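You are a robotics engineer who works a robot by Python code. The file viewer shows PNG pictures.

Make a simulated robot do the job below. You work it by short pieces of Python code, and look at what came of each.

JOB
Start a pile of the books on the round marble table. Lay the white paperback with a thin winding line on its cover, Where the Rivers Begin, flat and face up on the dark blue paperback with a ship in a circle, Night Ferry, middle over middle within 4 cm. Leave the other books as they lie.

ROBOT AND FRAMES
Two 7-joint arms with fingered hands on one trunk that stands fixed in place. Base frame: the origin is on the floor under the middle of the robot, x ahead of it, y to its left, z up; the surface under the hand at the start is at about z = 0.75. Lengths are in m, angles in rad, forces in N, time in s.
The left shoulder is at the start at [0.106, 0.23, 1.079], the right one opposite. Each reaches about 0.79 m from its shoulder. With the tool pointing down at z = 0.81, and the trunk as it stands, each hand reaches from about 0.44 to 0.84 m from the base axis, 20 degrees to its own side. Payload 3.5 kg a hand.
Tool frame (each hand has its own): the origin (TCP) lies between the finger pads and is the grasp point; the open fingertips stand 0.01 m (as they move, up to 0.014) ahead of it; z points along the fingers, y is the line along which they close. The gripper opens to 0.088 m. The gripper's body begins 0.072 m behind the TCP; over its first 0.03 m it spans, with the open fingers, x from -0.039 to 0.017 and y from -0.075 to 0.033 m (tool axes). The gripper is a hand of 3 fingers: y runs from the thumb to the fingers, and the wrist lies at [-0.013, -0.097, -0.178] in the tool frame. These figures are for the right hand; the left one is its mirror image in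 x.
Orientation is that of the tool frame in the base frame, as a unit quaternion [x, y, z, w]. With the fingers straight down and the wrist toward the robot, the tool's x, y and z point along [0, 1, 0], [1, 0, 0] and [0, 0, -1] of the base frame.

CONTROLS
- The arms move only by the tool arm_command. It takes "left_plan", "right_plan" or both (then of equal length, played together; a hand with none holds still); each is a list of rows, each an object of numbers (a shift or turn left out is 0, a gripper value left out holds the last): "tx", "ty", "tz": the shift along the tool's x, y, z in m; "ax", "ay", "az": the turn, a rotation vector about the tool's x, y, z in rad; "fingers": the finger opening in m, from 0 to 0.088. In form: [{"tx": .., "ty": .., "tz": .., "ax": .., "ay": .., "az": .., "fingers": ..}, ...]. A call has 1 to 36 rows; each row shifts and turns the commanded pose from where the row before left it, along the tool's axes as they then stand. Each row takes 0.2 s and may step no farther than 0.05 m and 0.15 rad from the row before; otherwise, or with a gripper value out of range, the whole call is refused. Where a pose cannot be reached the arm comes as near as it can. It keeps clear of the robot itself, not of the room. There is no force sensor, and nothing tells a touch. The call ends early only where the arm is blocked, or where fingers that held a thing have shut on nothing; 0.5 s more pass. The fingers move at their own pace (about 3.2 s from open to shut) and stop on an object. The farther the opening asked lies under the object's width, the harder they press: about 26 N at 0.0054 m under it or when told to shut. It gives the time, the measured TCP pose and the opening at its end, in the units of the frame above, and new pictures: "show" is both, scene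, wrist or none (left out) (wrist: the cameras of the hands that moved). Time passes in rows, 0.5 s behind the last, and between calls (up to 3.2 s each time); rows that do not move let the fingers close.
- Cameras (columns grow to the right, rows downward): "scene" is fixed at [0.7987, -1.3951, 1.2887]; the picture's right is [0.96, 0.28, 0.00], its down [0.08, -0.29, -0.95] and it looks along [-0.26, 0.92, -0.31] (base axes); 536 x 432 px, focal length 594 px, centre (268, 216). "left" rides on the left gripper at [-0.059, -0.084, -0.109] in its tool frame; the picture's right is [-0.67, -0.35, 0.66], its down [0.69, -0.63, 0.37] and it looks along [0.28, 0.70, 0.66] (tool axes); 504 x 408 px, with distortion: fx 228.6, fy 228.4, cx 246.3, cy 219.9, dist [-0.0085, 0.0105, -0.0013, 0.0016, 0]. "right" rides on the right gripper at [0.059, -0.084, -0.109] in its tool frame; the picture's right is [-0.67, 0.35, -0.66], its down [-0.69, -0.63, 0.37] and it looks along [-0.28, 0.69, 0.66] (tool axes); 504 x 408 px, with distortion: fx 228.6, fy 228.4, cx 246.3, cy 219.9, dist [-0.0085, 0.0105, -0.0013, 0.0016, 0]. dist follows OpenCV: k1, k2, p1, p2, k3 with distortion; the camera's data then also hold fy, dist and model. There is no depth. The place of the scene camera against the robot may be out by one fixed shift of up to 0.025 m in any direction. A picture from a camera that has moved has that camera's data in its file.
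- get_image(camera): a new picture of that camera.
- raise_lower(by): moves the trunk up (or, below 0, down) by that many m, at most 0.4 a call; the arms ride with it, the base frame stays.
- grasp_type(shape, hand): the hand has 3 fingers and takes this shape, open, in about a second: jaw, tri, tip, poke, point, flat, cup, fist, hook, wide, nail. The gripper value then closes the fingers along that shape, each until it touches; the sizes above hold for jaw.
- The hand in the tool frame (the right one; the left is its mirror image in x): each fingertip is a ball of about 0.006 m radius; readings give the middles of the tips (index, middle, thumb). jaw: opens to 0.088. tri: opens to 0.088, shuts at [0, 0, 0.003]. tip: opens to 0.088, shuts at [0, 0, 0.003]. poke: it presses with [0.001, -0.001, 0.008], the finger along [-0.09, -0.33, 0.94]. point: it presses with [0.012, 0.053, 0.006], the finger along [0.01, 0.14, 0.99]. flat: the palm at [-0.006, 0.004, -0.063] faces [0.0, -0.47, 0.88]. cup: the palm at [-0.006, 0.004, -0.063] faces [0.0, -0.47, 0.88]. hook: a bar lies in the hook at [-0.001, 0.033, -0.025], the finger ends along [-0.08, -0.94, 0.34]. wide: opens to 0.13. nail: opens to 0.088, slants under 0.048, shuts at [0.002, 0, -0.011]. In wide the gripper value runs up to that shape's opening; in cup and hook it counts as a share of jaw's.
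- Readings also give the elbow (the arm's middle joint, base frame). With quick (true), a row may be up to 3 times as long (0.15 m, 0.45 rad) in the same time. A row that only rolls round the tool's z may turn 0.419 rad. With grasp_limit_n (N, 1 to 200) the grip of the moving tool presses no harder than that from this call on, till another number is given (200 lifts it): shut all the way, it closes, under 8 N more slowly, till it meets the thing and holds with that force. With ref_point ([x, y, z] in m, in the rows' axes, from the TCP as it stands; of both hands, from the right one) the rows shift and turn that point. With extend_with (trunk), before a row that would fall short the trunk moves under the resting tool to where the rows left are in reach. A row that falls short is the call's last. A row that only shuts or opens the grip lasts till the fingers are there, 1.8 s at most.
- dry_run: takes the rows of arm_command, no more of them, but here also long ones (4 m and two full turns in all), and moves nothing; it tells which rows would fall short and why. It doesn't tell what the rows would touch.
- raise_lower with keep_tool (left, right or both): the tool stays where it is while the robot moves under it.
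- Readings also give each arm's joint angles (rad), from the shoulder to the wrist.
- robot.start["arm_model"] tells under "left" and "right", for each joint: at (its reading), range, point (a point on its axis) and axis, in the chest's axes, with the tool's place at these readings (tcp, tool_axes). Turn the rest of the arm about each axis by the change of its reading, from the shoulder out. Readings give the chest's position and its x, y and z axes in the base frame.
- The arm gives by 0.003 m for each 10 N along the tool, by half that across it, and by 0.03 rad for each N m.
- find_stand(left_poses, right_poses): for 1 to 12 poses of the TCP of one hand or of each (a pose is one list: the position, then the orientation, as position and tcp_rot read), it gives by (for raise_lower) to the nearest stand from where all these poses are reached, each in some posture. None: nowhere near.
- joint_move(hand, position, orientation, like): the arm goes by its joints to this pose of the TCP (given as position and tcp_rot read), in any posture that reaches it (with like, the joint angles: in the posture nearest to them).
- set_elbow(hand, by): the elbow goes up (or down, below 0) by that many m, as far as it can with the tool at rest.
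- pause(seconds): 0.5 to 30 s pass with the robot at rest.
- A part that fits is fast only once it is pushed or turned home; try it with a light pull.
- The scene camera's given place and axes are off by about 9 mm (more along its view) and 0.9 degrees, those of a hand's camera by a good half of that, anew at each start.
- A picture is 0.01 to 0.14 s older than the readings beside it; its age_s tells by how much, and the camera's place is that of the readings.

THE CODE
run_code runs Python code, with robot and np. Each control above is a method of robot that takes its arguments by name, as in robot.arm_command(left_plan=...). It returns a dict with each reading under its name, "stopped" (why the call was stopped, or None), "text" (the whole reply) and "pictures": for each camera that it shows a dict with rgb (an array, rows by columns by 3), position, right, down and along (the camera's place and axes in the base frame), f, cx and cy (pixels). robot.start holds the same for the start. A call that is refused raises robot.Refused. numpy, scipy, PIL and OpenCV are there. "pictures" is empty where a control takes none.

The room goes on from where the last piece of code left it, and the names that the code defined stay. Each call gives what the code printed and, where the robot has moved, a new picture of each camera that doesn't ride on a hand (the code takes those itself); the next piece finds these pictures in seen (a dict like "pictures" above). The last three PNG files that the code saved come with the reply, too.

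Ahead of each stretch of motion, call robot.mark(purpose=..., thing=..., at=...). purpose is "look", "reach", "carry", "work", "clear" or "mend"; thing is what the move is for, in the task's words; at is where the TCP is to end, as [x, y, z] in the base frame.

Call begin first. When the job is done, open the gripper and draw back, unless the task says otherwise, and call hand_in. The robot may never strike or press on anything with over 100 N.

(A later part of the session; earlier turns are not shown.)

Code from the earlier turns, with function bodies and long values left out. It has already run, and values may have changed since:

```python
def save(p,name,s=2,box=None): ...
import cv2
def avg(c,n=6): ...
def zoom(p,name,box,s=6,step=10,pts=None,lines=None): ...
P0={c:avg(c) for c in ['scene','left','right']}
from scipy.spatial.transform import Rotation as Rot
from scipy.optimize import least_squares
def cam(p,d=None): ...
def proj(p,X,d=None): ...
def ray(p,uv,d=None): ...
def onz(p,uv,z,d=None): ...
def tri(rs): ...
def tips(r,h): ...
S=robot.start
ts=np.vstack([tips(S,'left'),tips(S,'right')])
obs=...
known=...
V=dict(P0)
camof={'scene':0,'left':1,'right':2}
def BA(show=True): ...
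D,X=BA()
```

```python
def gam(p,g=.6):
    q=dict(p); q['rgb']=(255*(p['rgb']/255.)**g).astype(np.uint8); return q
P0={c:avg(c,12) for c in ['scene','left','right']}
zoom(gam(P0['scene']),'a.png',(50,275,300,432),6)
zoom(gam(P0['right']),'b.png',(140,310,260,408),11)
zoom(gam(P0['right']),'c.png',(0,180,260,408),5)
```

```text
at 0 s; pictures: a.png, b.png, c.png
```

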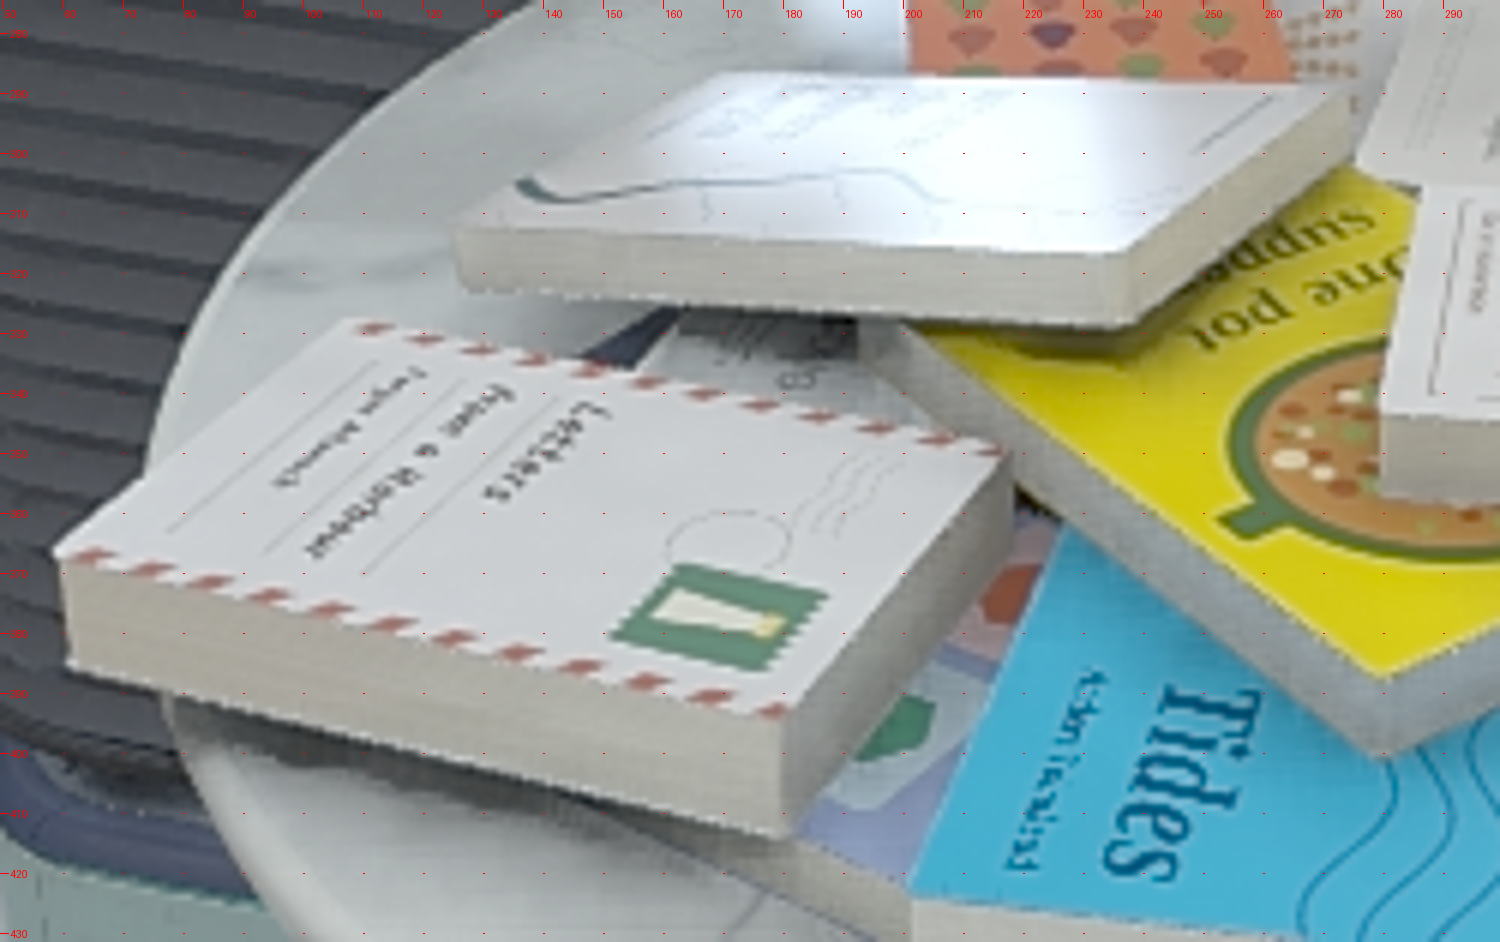

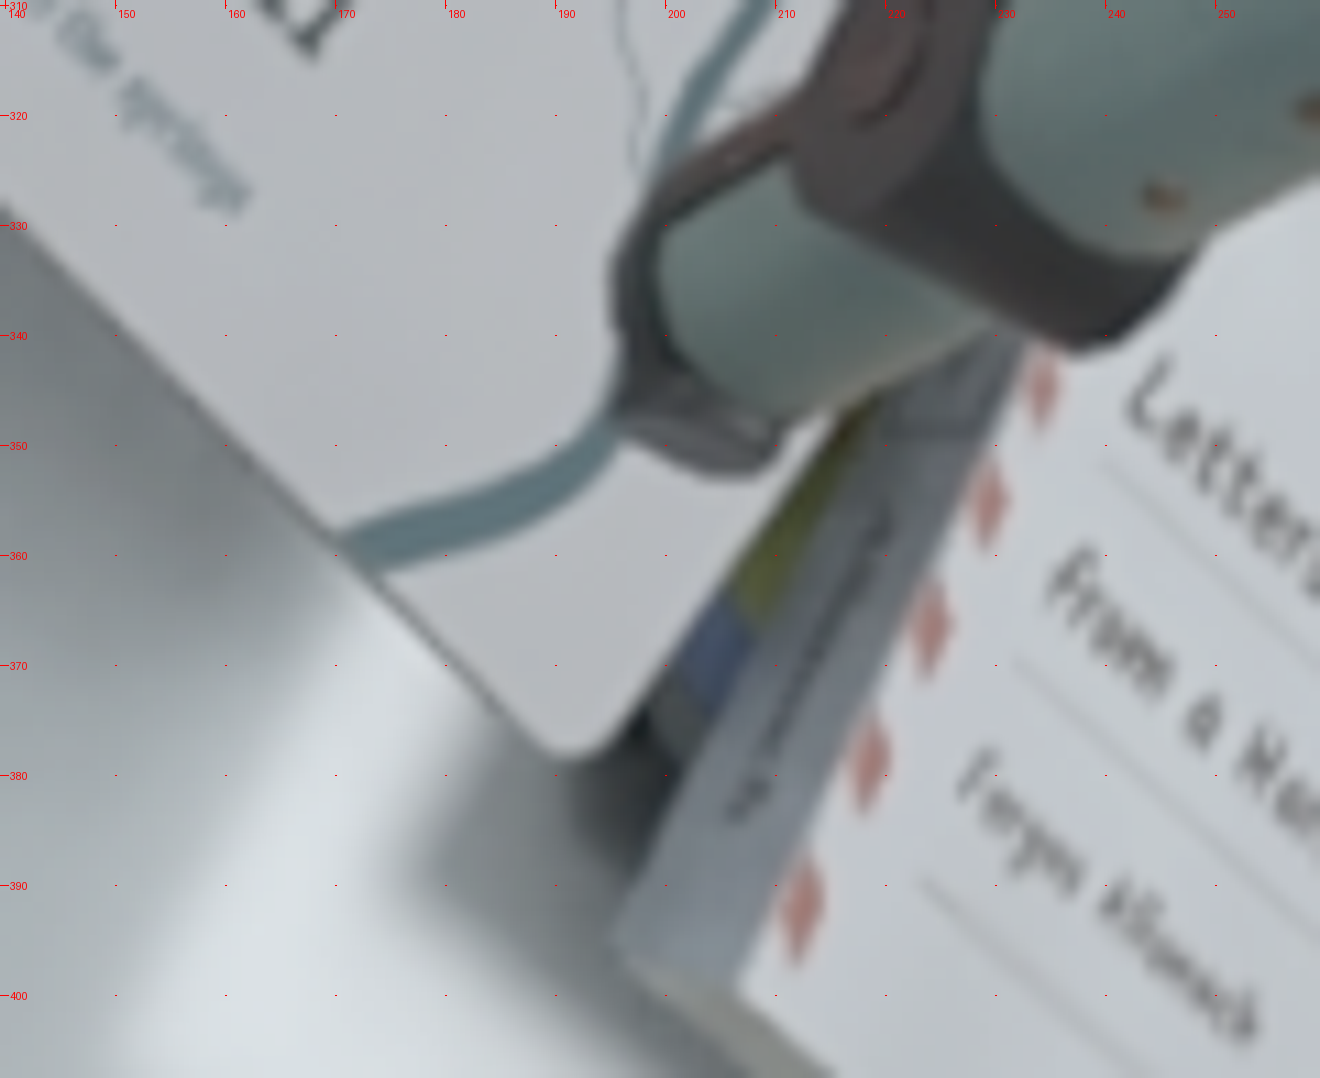

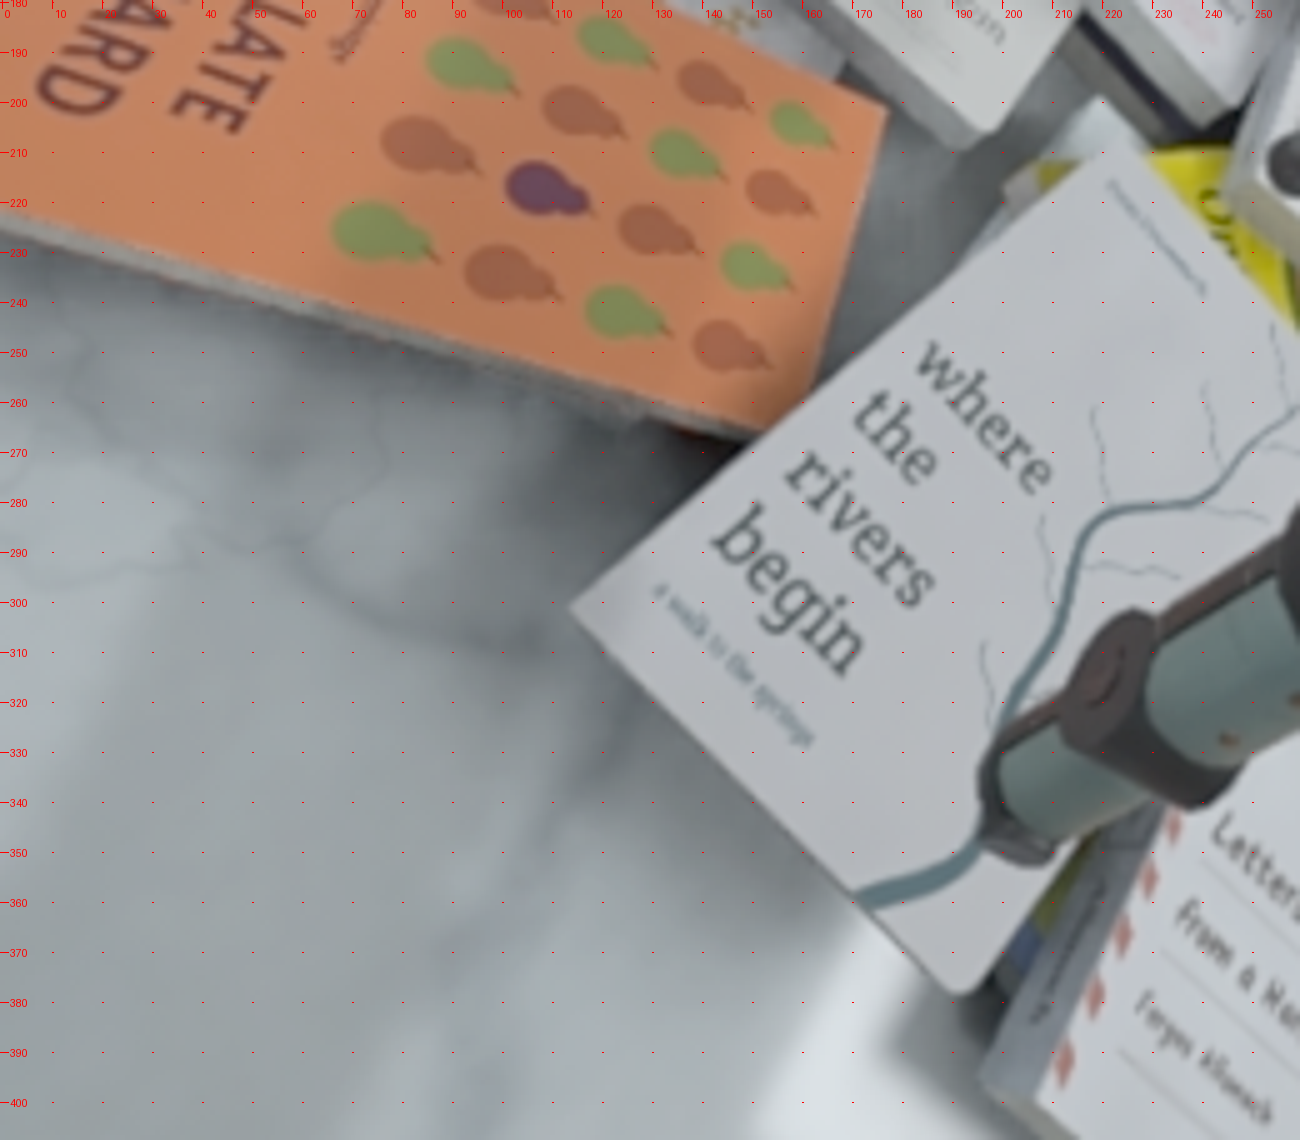

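```python
del obs['N_fun']['scene']
obs['Le1']={'scene':(107,327.3),'right':(206,400)}
obs['Le2']={'scene':(187.6,373.6),'right':(291.5,325)}
obs['Le3']={'scene':(151,380.5),'right':(285.5,344.7)}
obs['Le2']={'scene':(187.6,373.6),'right':(291.5,325)}
del obs['Le2'],obs['Le3']
D,X=BA()
Ds,Dl,Dr=D
# edges: name,view,pixel ; corners 0 BL,1 TL,2 TR,3 BR (top), +4 bottom
E=[((0,1),'scene',(205,287)),((0,1),'scene',(230,287.5)),((0,1),'scene',(262,288.2)),((0,1),'scene',(173,286.3)),
((3,2),'scene',(140,312.7)),((3,2),'scene',(180,314.5)),((3,2),'scene',(230,316.8)),
((1,2),'scene',(240,314.6)),((1,2),'scene',(268,293.7)),
((0,3),'scene',(135,305)),((0,3),'scene',(160,290.7)),
((7,6),'scene',(140,323.6)),((7,6),'scene',(200,327)),((7,6),'scene',(230,328.5)),
((0,1),'right',(113,300.8)),((0,1),'right',(155,264.3)),((0,1),'right',(213,214.5)),
((0,3),'right',(113,300.8)),((0,3),'right',(150,338.3)),((0,3),'right',(182,371)),
((3,2),'right',(199,371.5)),((3,2),'right',(213,350)),
((1,2),'right',(231,213)),((1,2),'right',(255,241.7)),((1,2),'right',(271,259.5))]
def boxc(x):
    R=Rot.from_rotvec(x[3:6]).as_matrix(); L,W,T=x[6:9]
    c=np.array([[-1,1,1],[1,1,1],[1,-1,1],[-1,-1,1],[-1,1,-1],[1,1,-1],[1,-1,-1],[-1,-1,-1]])*np.array([L,W,T])/2
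    return x[:3]+c@R.T
def eres(x,E):
    C=boxc(x); r=[]
    for (i,j),c,uv in E:
        t,v=ray(V[c],uv,D[camof[c]]); n=np.cross(C[i]-t,C[j]-t); n/=np.linalg.norm(n); r.append(n@v*V[c]['f'])
    return np.array(r)
s=least_squares(eres,np.array([.435,-.52,.81,-.05,-.16,-.15,.22,.143,.02]),args=(E,),x_scale=.01)
B=s.x; print(B,s.fun.round(1)); print(boxc(B))
print('navy top',[onz(V['scene'],uv,z,Ds) for z in(.765,.775) for uv in[(162.5,326),(154.5,335.5)]])
print('navy bottom',[onz(V['scene'],uv,.75,Ds) for uv in[(160,326),(146,334)]])
print('blue corner',[onz(V['right'],uv,.77,Dr) for uv in[(201,370),(204,375.5)]])
print('orchard',[onz(V['right'],uv,.785,Dr) for uv in[(0,221),(152,266),(162,256),(177,201.5),(38.2,135.2)]],onz(V['scene'],(199.6,260),.785,Ds))
print('letters',[onz(V['scene'],uv,X['Le1'][2],Ds) for uv in[(107,327.3),(218,349),(180,394),(57.5,366.5)]])
print('yellow',[onz(V['scene'],uv,.805,Ds) for uv in[(199,328),(280,387),(274,302)]],onz(V['right'],(207,212),.805,Dr))
T=np.array([onz(V['scene'],uv,.75,Ds) for uv in[(138,275),(110,294),(88,318),(74,350),(76,390),(92,430),(200,250.5),(300,235.5),(400,242)]]+[onz(V['left'],uv,.75,Dl) for uv in[(260,237),(290,263),(325,281),(440,311),(500,316)]])
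c=least_squares(lambda c:np.linalg.norm(T[:,:2]-c[:2],axis=1)-c[2],[.7,-.4,.5]); print(c.x,c.fun)
ed=[(0,1),(1,2),(2,3),(3,0),(4,5),(5,6),(6,7),(7,4),(0,4),(1,5),(2,6),(3,7)]
def blines(p,B,d):
    q=proj(p,boxc(B),d); return [(q[i],q[j]) for i,j in ed]
zoom(P0['scene'],'a.png',(110,250,300,350),7,lines=blines(P0['scene'],B,Ds))
```

```text
[[-0.0015  0.0001  0.0093  0.0097 -0.0125 -0.0056]
 [-0.0014 -0.0016 -0.0008 -0.0036 -0.0007 -0.0069]
 [-0.0024  0.0008 -0.0017  0.0001 -0.0015  0.0086]] 13.209422936739548
R_BL [ 0.3396 -0.4324  0.7986] [np.float64(2.0), np.float64(0.5)]
R_TL [ 0.5549 -0.465   0.8342] [np.float64(0.5), np.float64(0.5)]
R_BR [ 0.3155 -0.5723  0.811 ] [np.float64(1.2), np.float64(0.5)]
R_riv [ 0.3222 -0.5358  0.8074] [np.float64(0.2), np.float64(0.1)]
R_j1 [ 0.4217 -0.5362  0.8233] [np.float64(0.0), np.float64(0.0)]
N_TL [ 0.7698 -0.1129  0.7809] [np.float64(0.2), np.float64(0.1), np.float64(0.2)]
N_TR [ 0.6631 -0.1936  0.7807] [np.float64(0.6), np.float64(0.1), np.float64(0.1)]
N_BR [ 0.5317 -0.0231  0.7811] [np.float64(0.1), np.float64(0.0)]
N_BL [0.6385 0.0581 0.7811] [np.float64(0.7), np.float64(0.5)]
N_BRb [ 0.5342 -0.0217  0.7506] [np.float64(0.4), np.float64(0.3)]
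N_TRb [ 0.6653 -0.1938  0.7508] [np.float64(0.4), np.float64(0.4)]
N_fun [ 0.681  -0.1017  0.7812] [np.float64(0.2), np.float64(0.3)]
O_1 [ 0.4488 -0.218   0.7857] [np.float64(0.4), np.float64(0.2), np.float64(0.4)]
O_p [ 0.4226 -0.3507  0.7856] [np.float64(0.3), np.float64(0.2)]
O_g [ 0.4733 -0.3307  0.7868] [np.float64(0.2), np.float64(0.3), np.float64(0.2)]
O_b [ 0.461  -0.3025  0.7869] [np.float64(0.5), np.float64(0.5), np.float64(0.4)]
G_1 [ 0.5755 -0.2207  0.7703] [np.float64(0.0), np.float64(0.0)]
L_1 [ 0.5366 -0.2813  0.7902] [np.float64(0.3), np.float64(0.7), np.float64(0.4)]
L_2 [ 0.5488 -0.4346  0.7924] [np.float64(0.4), np.float64(1.4), np.float64(0.2)]
Y_1 [ 0.7855 -0.2327  0.7909] [np.float64(0.1), np.float64(0.1)]
Y_2 [ 0.9766 -0.2352  0.7897] [np.float64(0.0), np.float64(0.0)]
Le1 [ 0.3075 -0.6116  0.8009] [np.float64(0.4), np.float64(0.2)]
[ 0.4373 -0.5205  0.8139 -0.1027 -0.1593 -0.1619  0.2226  0.1442  0.0195] [ 0.2  0.1  0.1  0.2  0.1  0.  -0.1  0.1 -0.1 -0.   0.7  0.1  0.1 -0.2
  0.2 -0.2 -0.2 -0.3 -0.1  0.2  0.4 -0.4 -0.4  0.4  0. ]
[[ 0.3396 -0.4317  0.7986]
 [ 0.5565 -0.4656  0.8356]
 [ 0.5322 -0.6071  0.8484]
 [ 0.3153 -0.5732  0.8114]
 [ 0.3425 -0.4339  0.7795]
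 [ 0.5594 -0.4678  0.8164]
 [ 0.5351 -0.6093  0.8292]
 [ 0.3182 -0.5754  0.7923]]
navy top [array([ 0.3642, -0.5242,  0.765 ]), array([ 0.3651, -0.5588,  0.765 ]), array([ 0.3725, -0.5408,  0.775 ]), array([ 0.3733, -0.5747,  0.775 ])]
navy bottom [array([ 0.3474, -0.5006,  0.75  ]), array([ 0.3356, -0.534 ,  0.75  ])]
blue corner [array([ 0.339 , -0.6034,  0.77  ]), array([ 0.3354, -0.6122,  0.77  ])]
orchard [array([ 0.3434, -0.2861,  0.785 ]), array([ 0.4094, -0.4434,  0.785 ]), array([ 0.4314, -0.4454,  0.785 ]), array([ 0.5285, -0.4039,  0.785 ]), array([ 0.4494, -0.2178,  0.785 ])] [ 0.334  -0.2649  0.785 ]
letters [array([ 0.3068, -0.6117,  0.8009]), array([ 0.5078, -0.6282,  0.8009]), array([ 0.4972, -0.7515,  0.8009]), array([ 0.2962, -0.7357,  0.8009])]
yellow [array([ 0.458 , -0.5811,  0.805 ]), array([ 0.6263, -0.7061,  0.805 ]), array([ 0.5529, -0.458 ,  0.805 ])] [ 0.5434 -0.4546  0.805 ]
[ 0.6594 -0.4063  0.4703] [-0.0012 -0.0015 -0.0024 -0.0028 -0.0022  0.0055 -0.0014  0.0025 -0.0001
 -0.0048 -0.0013 -0.      0.0048  0.0049]
at 0 s; pictures: a.png
```

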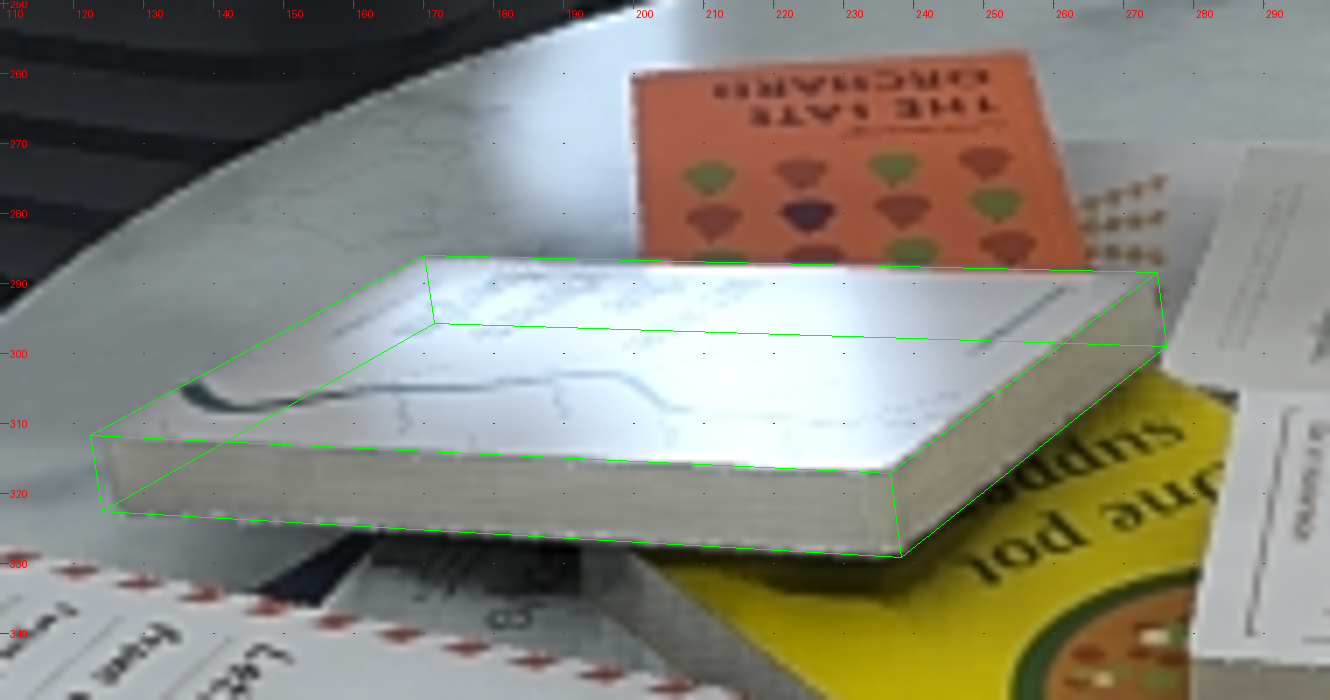

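```python
from scipy.spatial.transform import Slerp
AM=S['arm_model']['right']; q0=np.array(AM['at']); rng=np.array(AM['range'])
def fk(q,st=S,all=False):
    Rc=np.array(st['chest axes']).T; pc=np.array(st['chest position'])
    R=np.eye(3); t=np.zeros(3); pts=[]
    for i in range(7):
        a=np.array(AM['axis'][i]); p=np.array(AM['point'][i]); pts.append(pc+Rc@(R@p+t))
        Ri=Rot.from_rotvec(a/np.linalg.norm(a)*(q[i]-q0[i])).as_matrix()
        t=R@(p-Ri@p)+t; R=R@Ri
    P=pc+Rc@(R@np.array(AM['tcp'])+t); Rt=Rot.from_matrix(Rc@R@np.array(AM['tool_axes']).T)
    return (P,Rt,np.array(pts)) if all else (P,Rt)
def ik(p,R,qs,st=S,w=.003):
    def f(q):
        P,Rt=fk(q,st); return np.r_[P-p,.3*(Rt*R.inv()).as_rotvec(),w*(q-qs)]
    s=least_squares(f,np.clip(qs,rng[:,0]+.02,rng[:,1]-.02),bounds=(rng[:,0],rng[:,1])); return s.x,np.linalg.norm(s.fun[:6])
def ori(head,down,roll=0):
    base=Rot.from_matrix(np.array([[0,-1,0],[0,0,-1],[1,0,0]]).T)
    return Rot.from_euler('ZYX',[head,down,roll],degrees=True)*base
def rows(p,R,poses):
    out=[]
    for w in poses:
        p2,R2=np.array(w[0]),w[1]
        t=R.inv().apply(p2-p); a=(R.inv()*R2).as_rotvec()
        r=dict(zip(['tx','ty','tz','ax','ay','az'],map(float,np.r_[t,a])))
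        if len(w)>2 and w[2] is not None: r['fingers']=float(w[2])
        out.append(r); p,R=p2,R2
    return out
def mx(rs): return max(np.linalg.norm([r['tx'],r['ty'],r['tz']]) for r in rs),max(np.linalg.norm([r['ax'],r['ay'],r['az']]) for r in rs),len(rs)
print(fk(q0,all=True)[2])
print(Rot.from_rotvec(B[3:6]).as_euler('ZYX',degrees=True))
pS=np.array(S['right_position']); RS=Rot.from_quat(S['right_tcp_rot'])
qs=q0.copy(); qs[6]-=np.pi
for p,R in [((.29,-.497,.84),ori(-9,20,-5)),((.30,-.499,.797),ori(-9,15,-5)),((.365,-.509,.803),ori(-9,0,-5)),((.365,-.509,.9),ori(-9,-10,0)),((.59,-.115,.87),ori(37,-10,0)),((.59,-.115,.79),ori(37,20,0)),((.54,-.15,.8),ori(37,20,0))]:
    qs,e=ik(np.array(p),R,qs); pts=fk(qs,all=True)[2]; print(qs.round(2),round(e,4),pts[3],pts[5])
rv=(RS.inv()*ori(-9,20,-5)).as_rotvec(); print(rv,np.linalg.norm(rv))
print(robot.find_stand(right_poses=[[.30,-.499,.797,*ori(-9,15,-5).as_quat()],[.365,-.509,.803,*ori(-9,0,-5).as_quat()],[.59,-.115,.79,*ori(37,20,0).as_quat()]])['text'])
```

```text
[[ 0.0855 -0.1741  1.0485]
 [ 0.0742 -0.2401  1.0561]
 [ 0.0458 -0.3259  1.0561]
 [ 0.0032 -0.5338  1.0702]
 [ 0.0879 -0.5296  1.115 ]
 [ 0.2536 -0.4638  1.1925]
 [ 0.2867 -0.4638  1.1486]]
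[-8.8734 -9.5502 -5.1695]
[-0.68  0.69  0.88  2.5   1.48 -1.5  -2.57] 0.0001 [-0.1196 -0.4349  0.9295] [ 0.1605 -0.4552  0.9906]
[-0.59  0.52  0.73  2.43  1.27 -1.37 -2.77] 0.0 [-0.1177 -0.3953  0.8808] [ 0.158  -0.4552  0.9352]
[-0.38  0.42  0.66  2.31  1.08 -1.14 -2.96] 0.0 [-0.0724 -0.3755  0.8267] [ 0.1926 -0.4604  0.8984]
[-0.41  0.51  0.85  2.42  1.28 -1.11 -2.84] 0.0 [-0.0772 -0.4015  0.8481] [ 0.1774 -0.4664  0.9645]
[ 0.52  0.22 -0.04  2.06  1.   -1.44 -2.98] 0.0001 [ 0.2037 -0.2894  0.7701] [ 0.429  -0.2205  0.9345]
[ 0.69  0.26 -0.15  1.87  1.15 -2.01 -2.61] 0.0001 [ 0.2521 -0.2887  0.7932] [ 0.4753 -0.1855  0.9418]
[ 0.56  0.34 -0.1   2.1   1.3  -2.13 -2.51] 0.0 [ 0.2161 -0.3214  0.7828] [ 0.4253 -0.2205  0.9518]
[ 0.2156 -1.7601 -2.5235] 3.0842111099680007
by: 0.0
at 0 s; pictures: scene
```

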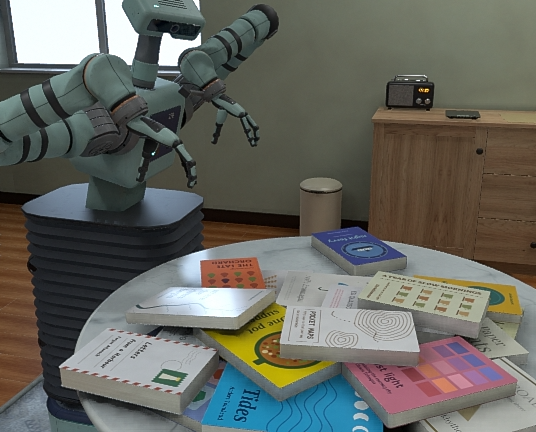

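```python
keys=[((.29,-.497,.82),ori(-9,20,-5)),((.365,-.509,.803),ori(-9,0,-5)),((.365,-.509,.9),ori(-9,-10,0)),((.59,-.115,.85),ori(37,-10,0)),((.59,-.115,.79),ori(37,20,0))]
rs_=np.random.default_rng(0)
for dz in(0,.15):
    st=dict(S); st['chest position']=np.array(S['chest position'])+[0,0,dz]
    for p,R in keys:
        sols=[]
        for k in range(40):
            qs=rs_.uniform(rng[:,0],rng[:,1]); qs[5]=-abs(qs[5])*.6
            q,e=ik(np.array(p),R,qs,st,w=.001)
            if e<5e-4 and q[5]<0:
                el=fk(q,st,True)[2][3]
                if all(np.linalg.norm(el-s[1])>.04 or np.abs(q-s[0]).max()>1.5 for s in sols): sols.append((q,el))
        print(dz,p)
        for q,el in sorted(sols,key=lambda s:s[1][2]): print('   ',q.round(2),el.round(3))
```

```text
0 (0.29, -0.497, 0.82)
    [-0.42  0.43  0.9   2.49  1.52 -1.84 -2.66] [-0.085 -0.383  0.841]
    [-0.6   0.6   0.83  2.48  1.43 -1.55 -2.63] [-0.115 -0.416  0.898]
    [-0.98  0.95  0.77  2.46  1.22 -1.02 -2.49] [-0.12  -0.471  1.03 ]
    [ 1.7   0.51  2.28  2.48  0.02 -2.33  1.42] [ 0.401 -0.311  1.032]
    [-1.15  1.09  0.8   2.45  1.09 -0.83 -2.37] [-0.103 -0.485  1.082]
    [ 1.91  0.71  2.35  2.47 -0.3  -1.96  1.01] [ 0.388 -0.346  1.107]
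    [ 1.49  2.57 -2.18  2.49  0.66 -0.44 -2.07] [-0.043 -0.472  1.173]
    [ 2.19  0.96  2.37  2.46 -0.55 -1.54  0.62] [ 0.34  -0.392  1.185]
    [ 0.98  2.43 -1.85  2.51 -0.13 -0.37 -1.14] [ 0.027 -0.476  1.224]
    [ 0.63  2.41 -1.6   2.51 -0.46 -0.45 -0.66] [ 0.07  -0.471  1.243]
    [ 2.68  1.29  2.23  2.44 -0.7  -1.02  0.13] [ 0.231 -0.447  1.249]
    [ 0.23  2.43 -1.3   2.51 -0.65 -0.6  -0.28] [ 0.12  -0.46   1.255]
    [ 2.97  1.4   2.07  2.43 -0.69 -0.82 -0.09] [ 0.179 -0.465  1.257]
0 (0.365, -0.509, 0.803)
    [ 0.31 -0.11  1.27  2.34  1.3  -1.96  2.93] [ 0.111 -0.231  0.746]
    [ 0.14 -0.04  1.11  2.33  1.27 -1.79  3.  ] [ 0.063 -0.253  0.747]
    [ 0.59 -0.16  1.54  2.34  1.33 -2.21  2.84] [ 0.184 -0.208  0.761]
    [-0.49  0.58  0.58  2.3   0.99 -0.97 -2.82] [-0.089 -0.411  0.866]
    [-0.77  1.06  0.44  2.28  0.46 -0.61 -2.12] [-0.075 -0.496  0.996]
    [ 1.75  0.59  2.57  2.3   0.35 -2.31  1.37] [ 0.398 -0.325  1.046]
    [-1.04  1.44  0.44  2.27 -0.15 -0.61 -1.24] [-0.011 -0.528  1.089]
    [ 1.53  2.16 -2.4   2.31 -0.55 -0.75 -0.65] [ 0.06  -0.522  1.145]
    [ 0.47  2.08 -1.43  2.34 -0.52 -0.93 -0.36] [ 0.113 -0.518  1.168]
    [-0.28  2.16 -0.74  2.31 -0.48 -1.07 -0.15] [ 0.155 -0.504  1.18 ]
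    [ 2.57  1.64  2.57  2.25 -0.54 -1.18 -0.08] [ 0.183 -0.504  1.182]
0 (0.365, -0.509, 0.9)
    [ 0.12  0.14  1.17  2.44  1.52 -1.84 -2.97] [ 0.059 -0.31   0.755]
    [-0.16  0.3   0.99  2.43  1.41 -1.47 -2.93] [-0.019 -0.353  0.787]
    [-1.09  1.14  0.77  2.39  0.19 -0.41 -1.69] [-0.087 -0.496  1.074]
    [ 1.69  2.57 -2.27  2.42 -0.61 -0.39 -0.85] [-0.048 -0.481  1.142]
    [ 1.43  2.46 -2.13  2.43 -0.78 -0.55 -0.5 ] [-0.014 -0.486  1.178]
    [ 2.27  1.02  2.4   2.39 -0.23 -2.06  0.92] [ 0.324 -0.401  1.203]
    [ 0.95  2.37 -1.79  2.45 -0.82 -0.79 -0.18] [ 0.041 -0.485  1.217]
    [ 0.56  2.36 -1.49  2.45 -0.78 -0.97  0.01] [ 0.084 -0.478  1.236]
    [ 0.12  2.41 -1.17  2.44 -0.7  -1.18  0.2 ] [ 0.136 -0.463  1.249]
    [-0.21  2.5  -0.95  2.43 -0.6  -1.38  0.4 ] [ 0.185 -0.442  1.251]
    [ 2.97  1.42  2.13  2.36 -0.66 -1.36  0.28] [ 0.178 -0.469  1.252]
0 (0.59, -0.115, 0.85)
    [ 0.51 -0.13  0.19  2.03  0.96 -1.6   3.  ] [ 0.186 -0.192  0.764]
    [ 0.61 -0.4   0.44  2.03  0.91 -1.77  2.8 ] [ 0.192 -0.117  0.789]
    [ 0.53  0.49 -0.24  2.03  0.95 -1.16 -2.84] [ 0.208 -0.36   0.794]
    [ 0.95  1.09 -0.96  2.05  0.55 -0.69 -2.05] [ 0.278 -0.463  0.947]
    [ 1.17  1.17 -1.25  2.06  0.33 -0.63 -1.71] [ 0.299 -0.463  0.996]
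    [ 1.64  1.18 -1.84  2.06 -0.08 -0.64 -1.05] [ 0.334 -0.438  1.076]
    [ 2.16  0.86 -2.57  2.04 -0.36 -0.93 -0.16] [ 0.376 -0.334  1.173]
0 (0.59, -0.115, 0.79)
    [ 0.68  0.07  0.01  1.87  1.05 -2.13 -2.73] [ 0.241 -0.236  0.783]
    [ 0.72 -0.24  0.27  1.87  0.83 -2.22 -3.  ] [ 0.232 -0.151  0.793]
    [ 0.86  0.72 -0.58  1.88  1.27 -1.58 -2.4 ] [ 0.29  -0.393  0.871]
    [ 1.15  0.99 -1.03  1.89  1.29 -1.2  -2.27] [ 0.323 -0.428  0.963]
    [ 1.69  1.07 -1.75  1.9   1.19 -0.74 -2.06] [ 0.357 -0.409  1.079]
0.15 (0.29, -0.497, 0.82)
    [ 0.   -0.18  1.09  2.19  1.1  -1.78  2.81] [ 0.023 -0.212  0.904]
    [-0.28  0.03  0.77  2.17  1.09 -1.51  3.  ] [-0.055 -0.269  0.932]
    [ 0.93 -0.16  2.11  2.19  0.9  -2.24  2.19] [ 0.26  -0.186  0.949]
    [-0.53  0.4   0.47  2.16  1.   -1.14 -3.  ] [-0.11  -0.362  0.998]
    [ 1.33  0.25  2.57  2.17  0.45 -2.14  1.52] [ 0.362 -0.265  1.046]
    [-0.76  1.2   0.06  2.15  0.37 -0.62 -1.97] [-0.048 -0.513  1.159]
    [-0.68  1.61 -0.25  2.15 -0.15 -0.64 -1.12] [ 0.046 -0.541  1.219]
    [-0.46  1.74 -0.56  2.16 -0.27 -0.71 -0.86] [ 0.084 -0.542  1.233]
    [ 2.89  2.07  2.29  2.06 -0.43 -0.71 -0.74] [ 0.1   -0.532  1.241]
    [ 0.84  1.81 -2.01  2.19 -0.44 -0.83 -0.55] [ 0.138 -0.537  1.245]
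0.15 (0.365, -0.509, 0.803)
    [-0.19  0.05  0.68  1.9   1.08 -0.91  2.61] [-0.026 -0.275  0.919]
    [ 0.87 -0.19  2.05  1.91  1.08 -1.87  2.01] [ 0.245 -0.181  0.941]
    [-0.41  0.54  0.25  1.89  0.66 -0.46 -3.  ] [-0.072 -0.397  0.991]
    [ 1.24  0.15  2.57  1.9   0.83 -2.1   1.63] [ 0.342 -0.245  1.016]
    [-0.45  0.77  0.08  1.88  0.16 -0.37 -2.34] [-0.062 -0.448  1.031]
    [-0.45  0.97 -0.08  1.88 -0.3  -0.41 -1.68] [-0.038 -0.485  1.067]
    [-0.36  1.26 -0.37  1.89 -0.59 -0.62 -1.02] [ 0.015 -0.524  1.115]
    [ 2.87  2.46  2.57  1.77 -0.81 -0.67 -0.72] [ 0.05  -0.514  1.142]
    [-0.14  1.46 -0.75  1.9  -0.62 -0.82 -0.67] [ 0.07  -0.539  1.146]
    [ 0.2   1.56 -1.2   1.92 -0.59 -0.98 -0.45] [ 0.115 -0.541  1.163]
    [ 0.79  1.56 -1.94  1.92 -0.53 -1.18 -0.2 ] [ 0.174 -0.532  1.176]
    [ 1.24  1.39 -2.57  1.9  -0.38 -1.43  0.09] [ 0.242 -0.507  1.178]
0.15 (0.365, -0.509, 0.9)
    [ 0.23 -0.21  1.29  2.13  1.38 -1.58  2.57] [ 0.085 -0.202  0.898]
    [ 0.88 -0.16  2.01  2.12  1.43 -2.22  2.44] [ 0.25  -0.189  0.942]
    [-0.57  0.69  0.32  2.09  0.53 -0.32 -2.67] [-0.096 -0.432  1.045]
    [ 1.36  0.28  2.57  2.1   1.23 -2.72  2.14] [ 0.368 -0.273  1.058]
    [-0.63  0.89  0.21  2.09 -0.18 -0.29 -1.83] [-0.083 -0.47   1.086]
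    [-0.68  1.22  0.04  2.08 -0.75 -0.52 -0.91] [-0.036 -0.516  1.15 ]
    [ 2.71  2.14  2.57  2.01 -0.86 -1.02 -0.24] [ 0.083 -0.532  1.228]
    [-0.15  1.77 -0.85  2.11 -0.7  -1.12 -0.19] [ 0.102 -0.542  1.231]
    [ 1.36  1.72 -2.57  2.1  -0.63 -1.4   0.06] [ 0.175 -0.53   1.245]
0.15 (0.59, -0.115, 0.85)
    [ 0.34  0.1  -0.05  1.65  0.97 -0.91  2.66] [ 0.145 -0.263  0.901]
    [ 0.39 -0.24  0.3   1.65  0.97 -1.18  2.39] [ 0.146 -0.17   0.909]
    [ 0.41  0.42 -0.37  1.66  0.87 -0.64  3.  ] [ 0.17  -0.344  0.924]
    [ 0.47 -0.4   0.52  1.66  0.93 -1.32  2.26] [ 0.158 -0.126  0.926]
    [ 0.56  0.68 -0.7   1.66  0.53 -0.43 -2.72] [ 0.212 -0.4    0.969]
    [ 1.22  0.93 -1.7   1.68 -0.54 -0.6  -0.87] [ 0.33  -0.414  1.102]
    [ 1.45  0.87 -2.03  1.68 -0.56 -0.77 -0.53] [ 0.363 -0.385  1.14 ]
    [ 1.65  0.74 -2.35  1.67 -0.5  -0.97 -0.21] [ 0.391 -0.339  1.173]
0.15 (0.59, -0.115, 0.79)
    [ 0.52 -0.06  0.08  1.54  0.68 -1.53  3.  ] [ 0.19  -0.209  0.913]
    [ 0.56 -0.26  0.31  1.54  0.55 -1.57  2.81] [ 0.19  -0.157  0.923]
    [ 0.56  0.3  -0.32  1.54  0.87 -1.36 -2.96] [ 0.214 -0.304  0.927]
    [ 0.63 -0.4   0.52  1.55  0.43 -1.58  2.64] [ 0.196 -0.118  0.94 ]
    [ 0.73  0.61 -0.74  1.55  0.96 -1.1  -2.67] [ 0.26  -0.372  0.98 ]
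    [ 0.92  0.77 -1.07  1.56  0.97 -0.91 -2.48] [ 0.297 -0.393  1.029]
    [ 1.25  0.85 -1.57  1.57  0.88 -0.64 -2.15] [ 0.347 -0.388  1.1  ]
    [ 1.6   0.75 -2.1   1.56  0.51 -0.41 -1.51] [ 0.389 -0.342  1.167]
    [ 1.85  0.51 -2.57  1.55 -0.24 -0.39 -0.36] [ 0.411 -0.261  1.211]
at 0 s; pictures: none, as the robot has not moved
```

```python
def ease(n,a=.2):
    t=(np.arange(n)+.5)/n; v=np.minimum(1,np.minimum(t/a,(1-t)/a)+.15); s=np.cumsum(v); return s/s[-1]
def line(p,R,p2,R2,n,g=None,bulge=(0,0,0),a=.2):
    p=np.array(p);p2=np.array(p2); rv=(R.inv()*R2).as_rotvec()
    return [(p+(p2-p)*s+np.array(bulge)*np.sin(np.pi*s),R*Rot.from_rotvec(rv*s),g) for s in ease(n,a)]
pre=(np.array([.287,-.497,.812]),ori(-9,18,-5))
path=line(pS,RS,*pre,26,.05,bulge=(.005,-.015,0))
print((RS.inv()*pre[1]).as_rotvec())
r1=rows(pS,RS,path); print(mx(r1))
print(robot.dry_run(right_plan=r1)['text'])
q=q0.copy()
for p,R,_ in path:
    q,e=ik(p,R,q); print(q.round(2),round(e,4),fk(q,all=True)[2][3])
allp=[path[8],path[16],path[-1],((.31,-.5,.797),ori(-9,12,-5)),((.365,-.509,.803),ori(-9,0,-5)),((.365,-.509,.9),ori(-9,-10,0)),((.59,-.115,.87),ori(37,-10,0)),((.59,-.115,.79),ori(37,20,0)),((.54,-.15,.8),ori(37,20,0))]
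print(robot.dry_run(right_plan=rows(pS,RS,allp))['text'])
```

```text
[ 0.2209 -1.804  -2.4927]
(np.float64(0.010249944647940431), np.float64(0.13848025160876032), 26)
every row is in reach
right fingertips at the last pose, as now bent (base frame): [[0.273, -0.503, 0.766], [0.275, -0.489, 0.763], [0.304, -0.494, 0.859]]
[-0.7   1.39  1.42  2.19  2.16 -1.65  0.81] 0.0 [ 0.0057 -0.5344  1.0709]
[-0.69  1.38  1.41  2.19  2.15 -1.65  0.75] 0.0 [ 0.0056 -0.5345  1.0684]
[-0.67  1.38  1.38  2.2   2.15 -1.65  0.66] 0.0 [ 0.0054 -0.5346  1.0648]
[-0.65  1.37  1.35  2.21  2.13 -1.66  0.55] 0.0 [ 0.005  -0.5346  1.0598]
[-0.63  1.35  1.32  2.23  2.12 -1.67  0.42] 0.0 [ 0.0041 -0.5344  1.0533]
[-0.61  1.33  1.28  2.25  2.1  -1.68  0.29] 0.0 [ 0.0027 -0.5339  1.0463]
[-0.59  1.31  1.25  2.27  2.08 -1.69  0.16] 0.0 [ 0.0008 -0.5332  1.0386]
[-0.57  1.28  1.21  2.29  2.06 -1.7   0.03] 0.0 [-0.0016 -0.532   1.0302]
[-0.55  1.26  1.18  2.31  2.03 -1.71 -0.1 ] 0.0 [-0.0047 -0.5303  1.0211]
[-0.53  1.22  1.14  2.34  2.01 -1.73 -0.24] 0.0 [-0.0083 -0.528   1.0111]
[-0.51  1.19  1.11  2.36  1.98 -1.74 -0.37] 0.0 [-0.0126 -0.5249  1.0003]
[-0.5   1.14  1.08  2.39  1.95 -1.76 -0.51] 0.0 [-0.0175 -0.5208  0.9886]
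[-0.49  1.1   1.05  2.41  1.91 -1.78 -0.65] 0.0 [-0.0231 -0.5157  0.9761]
[-0.47  1.05  1.02  2.44  1.88 -1.8  -0.8 ] 0.0 [-0.0293 -0.5092  0.9628]
[-0.47  0.99  1.    2.46  1.84 -1.81 -0.95] 0.0 [-0.0362 -0.5013  0.9488]
[-0.46  0.93  0.97  2.48  1.8  -1.83 -1.11] 0.0 [-0.0435 -0.4917  0.9344]
[-0.45  0.87  0.95  2.5   1.75 -1.84 -1.29] 0.0 [-0.0511 -0.4803  0.9198]
[-0.45  0.8   0.93  2.51  1.71 -1.84 -1.47] 0.0 [-0.0588 -0.4672  0.9054]
[-0.5   0.77  0.91  2.51  1.63 -1.76 -1.67] 0.0002 [-0.0736 -0.4593  0.9078]
[-0.58  0.76  0.88  2.51  1.55 -1.63 -1.86] 0.0002 [-0.0902 -0.4544  0.9194]
[-0.58  0.7   0.86  2.51  1.5  -1.61 -2.06] 0.0 [-0.0989 -0.4408  0.9098]
[-0.59  0.64  0.84  2.51  1.46 -1.58 -2.27] 0.0 [-0.107  -0.4273  0.902 ]
[-0.6   0.6   0.83  2.5   1.42 -1.54 -2.44] 0.0 [-0.1132 -0.4166  0.8968]
[-0.6   0.57  0.82  2.49  1.4  -1.52 -2.57] 0.0 [-0.1176 -0.4087  0.8936]
[-0.61  0.55  0.81  2.48  1.39 -1.49 -2.66] 0.0 [-0.1204 -0.4036  0.8918]
[-0.61  0.54  0.8   2.47  1.38 -1.48 -2.71] 0.0 [-0.1219 -0.4008  0.8908]
every row is in reach
right fingertips at the last pose, as now bent (base frame): [[0.531, -0.161, 0.754], [0.523, -0.15, 0.752], [0.554, -0.137, 0.847]]
at 0 s; pictures: scene
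```

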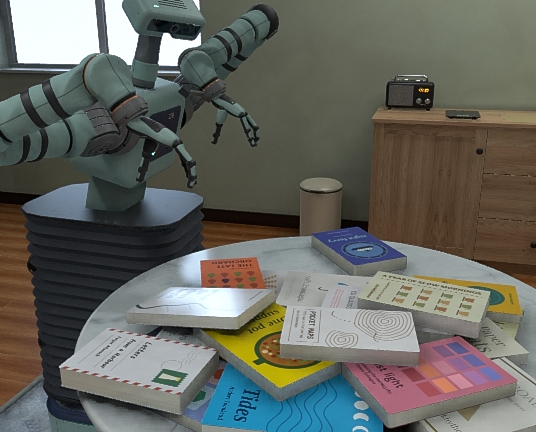

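```python
def show(r):
    print(r['stopped']); R=Rot.from_quat(r['right_tcp_rot'])
    print('p',r['right_position'],'hdr',(R*ori(0,0).inv()).as_euler('ZYX',degrees=True),'gap',r['right_finger_gap'])
    print('q',r['right_joint angles'],'elbow',r['right_elbow'],'chest',r['chest position']); print('tips',r['right_fingertips'],'\n',tips(r,'right'))
path=line(pS,RS,*pre,26,.044,bulge=(.005,-.022,0))
robot.mark(purpose='reach',thing='the white paperback Where the Rivers Begin',at=[.365,-.509,.803])
r=robot.arm_command(right_plan=rows(pS,RS,path)); show(r); print(r['text'])
cmd=pre
P1={c:avg(c) for c in['scene','right']}; st1=r
zoom(gam(P1['right'],.75),'a.png',(0,0,504,408),3,step=20,lines=blines(P1['right'],B,Dr),pts=proj(P1['right'],tips(r,'right'),Dr))
zoom(gam(P1['scene'],.75),'b.png',(0,190,220,370),6,pts=proj(P1['scene'],tips(r,'right'),Ds))
```

```text
None
p [0.2872, -0.4961, 0.8139] hdr [-8.969  17.8083 -4.9569] gap 0.0438
q [-0.483, 0.398, 0.862, 2.482, 1.433, -1.674, -2.765] elbow [-0.1018, -0.3688, 0.8465] chest [0.0486, -0.0015, 1.0625]
tips [[0.0053, 0.027, 0.0032], [-0.0096, 0.0281, 0.0033], [-0.0003, -0.0274, 0.0021]] 
 [[ 0.281  -0.5028  0.7877]
 [ 0.2827 -0.4882  0.7854]
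 [ 0.2978 -0.4951  0.8392]]
time: 6.3
left_position: [0.3404, -0.0378, 1.0034]
left_tcp_rot: [0.707, 0.707, 0.001, -0.001]
left_finger_gap: 0.0877
left_shape: jaw
left_fingertips: [[-0.0054, 0.0494, 0.0016], [0.0094, 0.0498, 0.0032], [0.0005, -0.0503, 0.0002]]
left_joint angles: [2.501, 0.641, -1.447, 2.255, 2.155, -1.801, 2.719]
left_elbow: [0.3353, 0.2289, 1.2778]
right_position: [0.2872, -0.4961, 0.8139]
right_tcp_rot: [-0.551, 0.591, -0.464, 0.363]
right_finger_gap: 0.0438
right_shape: jaw
right_fingertips: [[0.0053, 0.027, 0.0032], [-0.0096, 0.0281, 0.0033], [-0.0003, -0.0274, 0.0021]]
right_joint angles: [-0.483, 0.398, 0.862, 2.482, 1.433, -1.674, -2.765]
right_elbow: [-0.1018, -0.3688, 0.8465]
right joints allow a turn about the tool's z of: [4.887, 0.0]
trunk travel left (down, up): [-0.142, 0.313]
chest position: [0.0486, -0.0015, 1.0625]
chest axes: [[0.9667, 0.0003, -0.2558], [0.0, 1.0, 0.0013], [0.2558, -0.0013, 0.9667]]
at 6 s; pictures: scene, a.png, b.png
```

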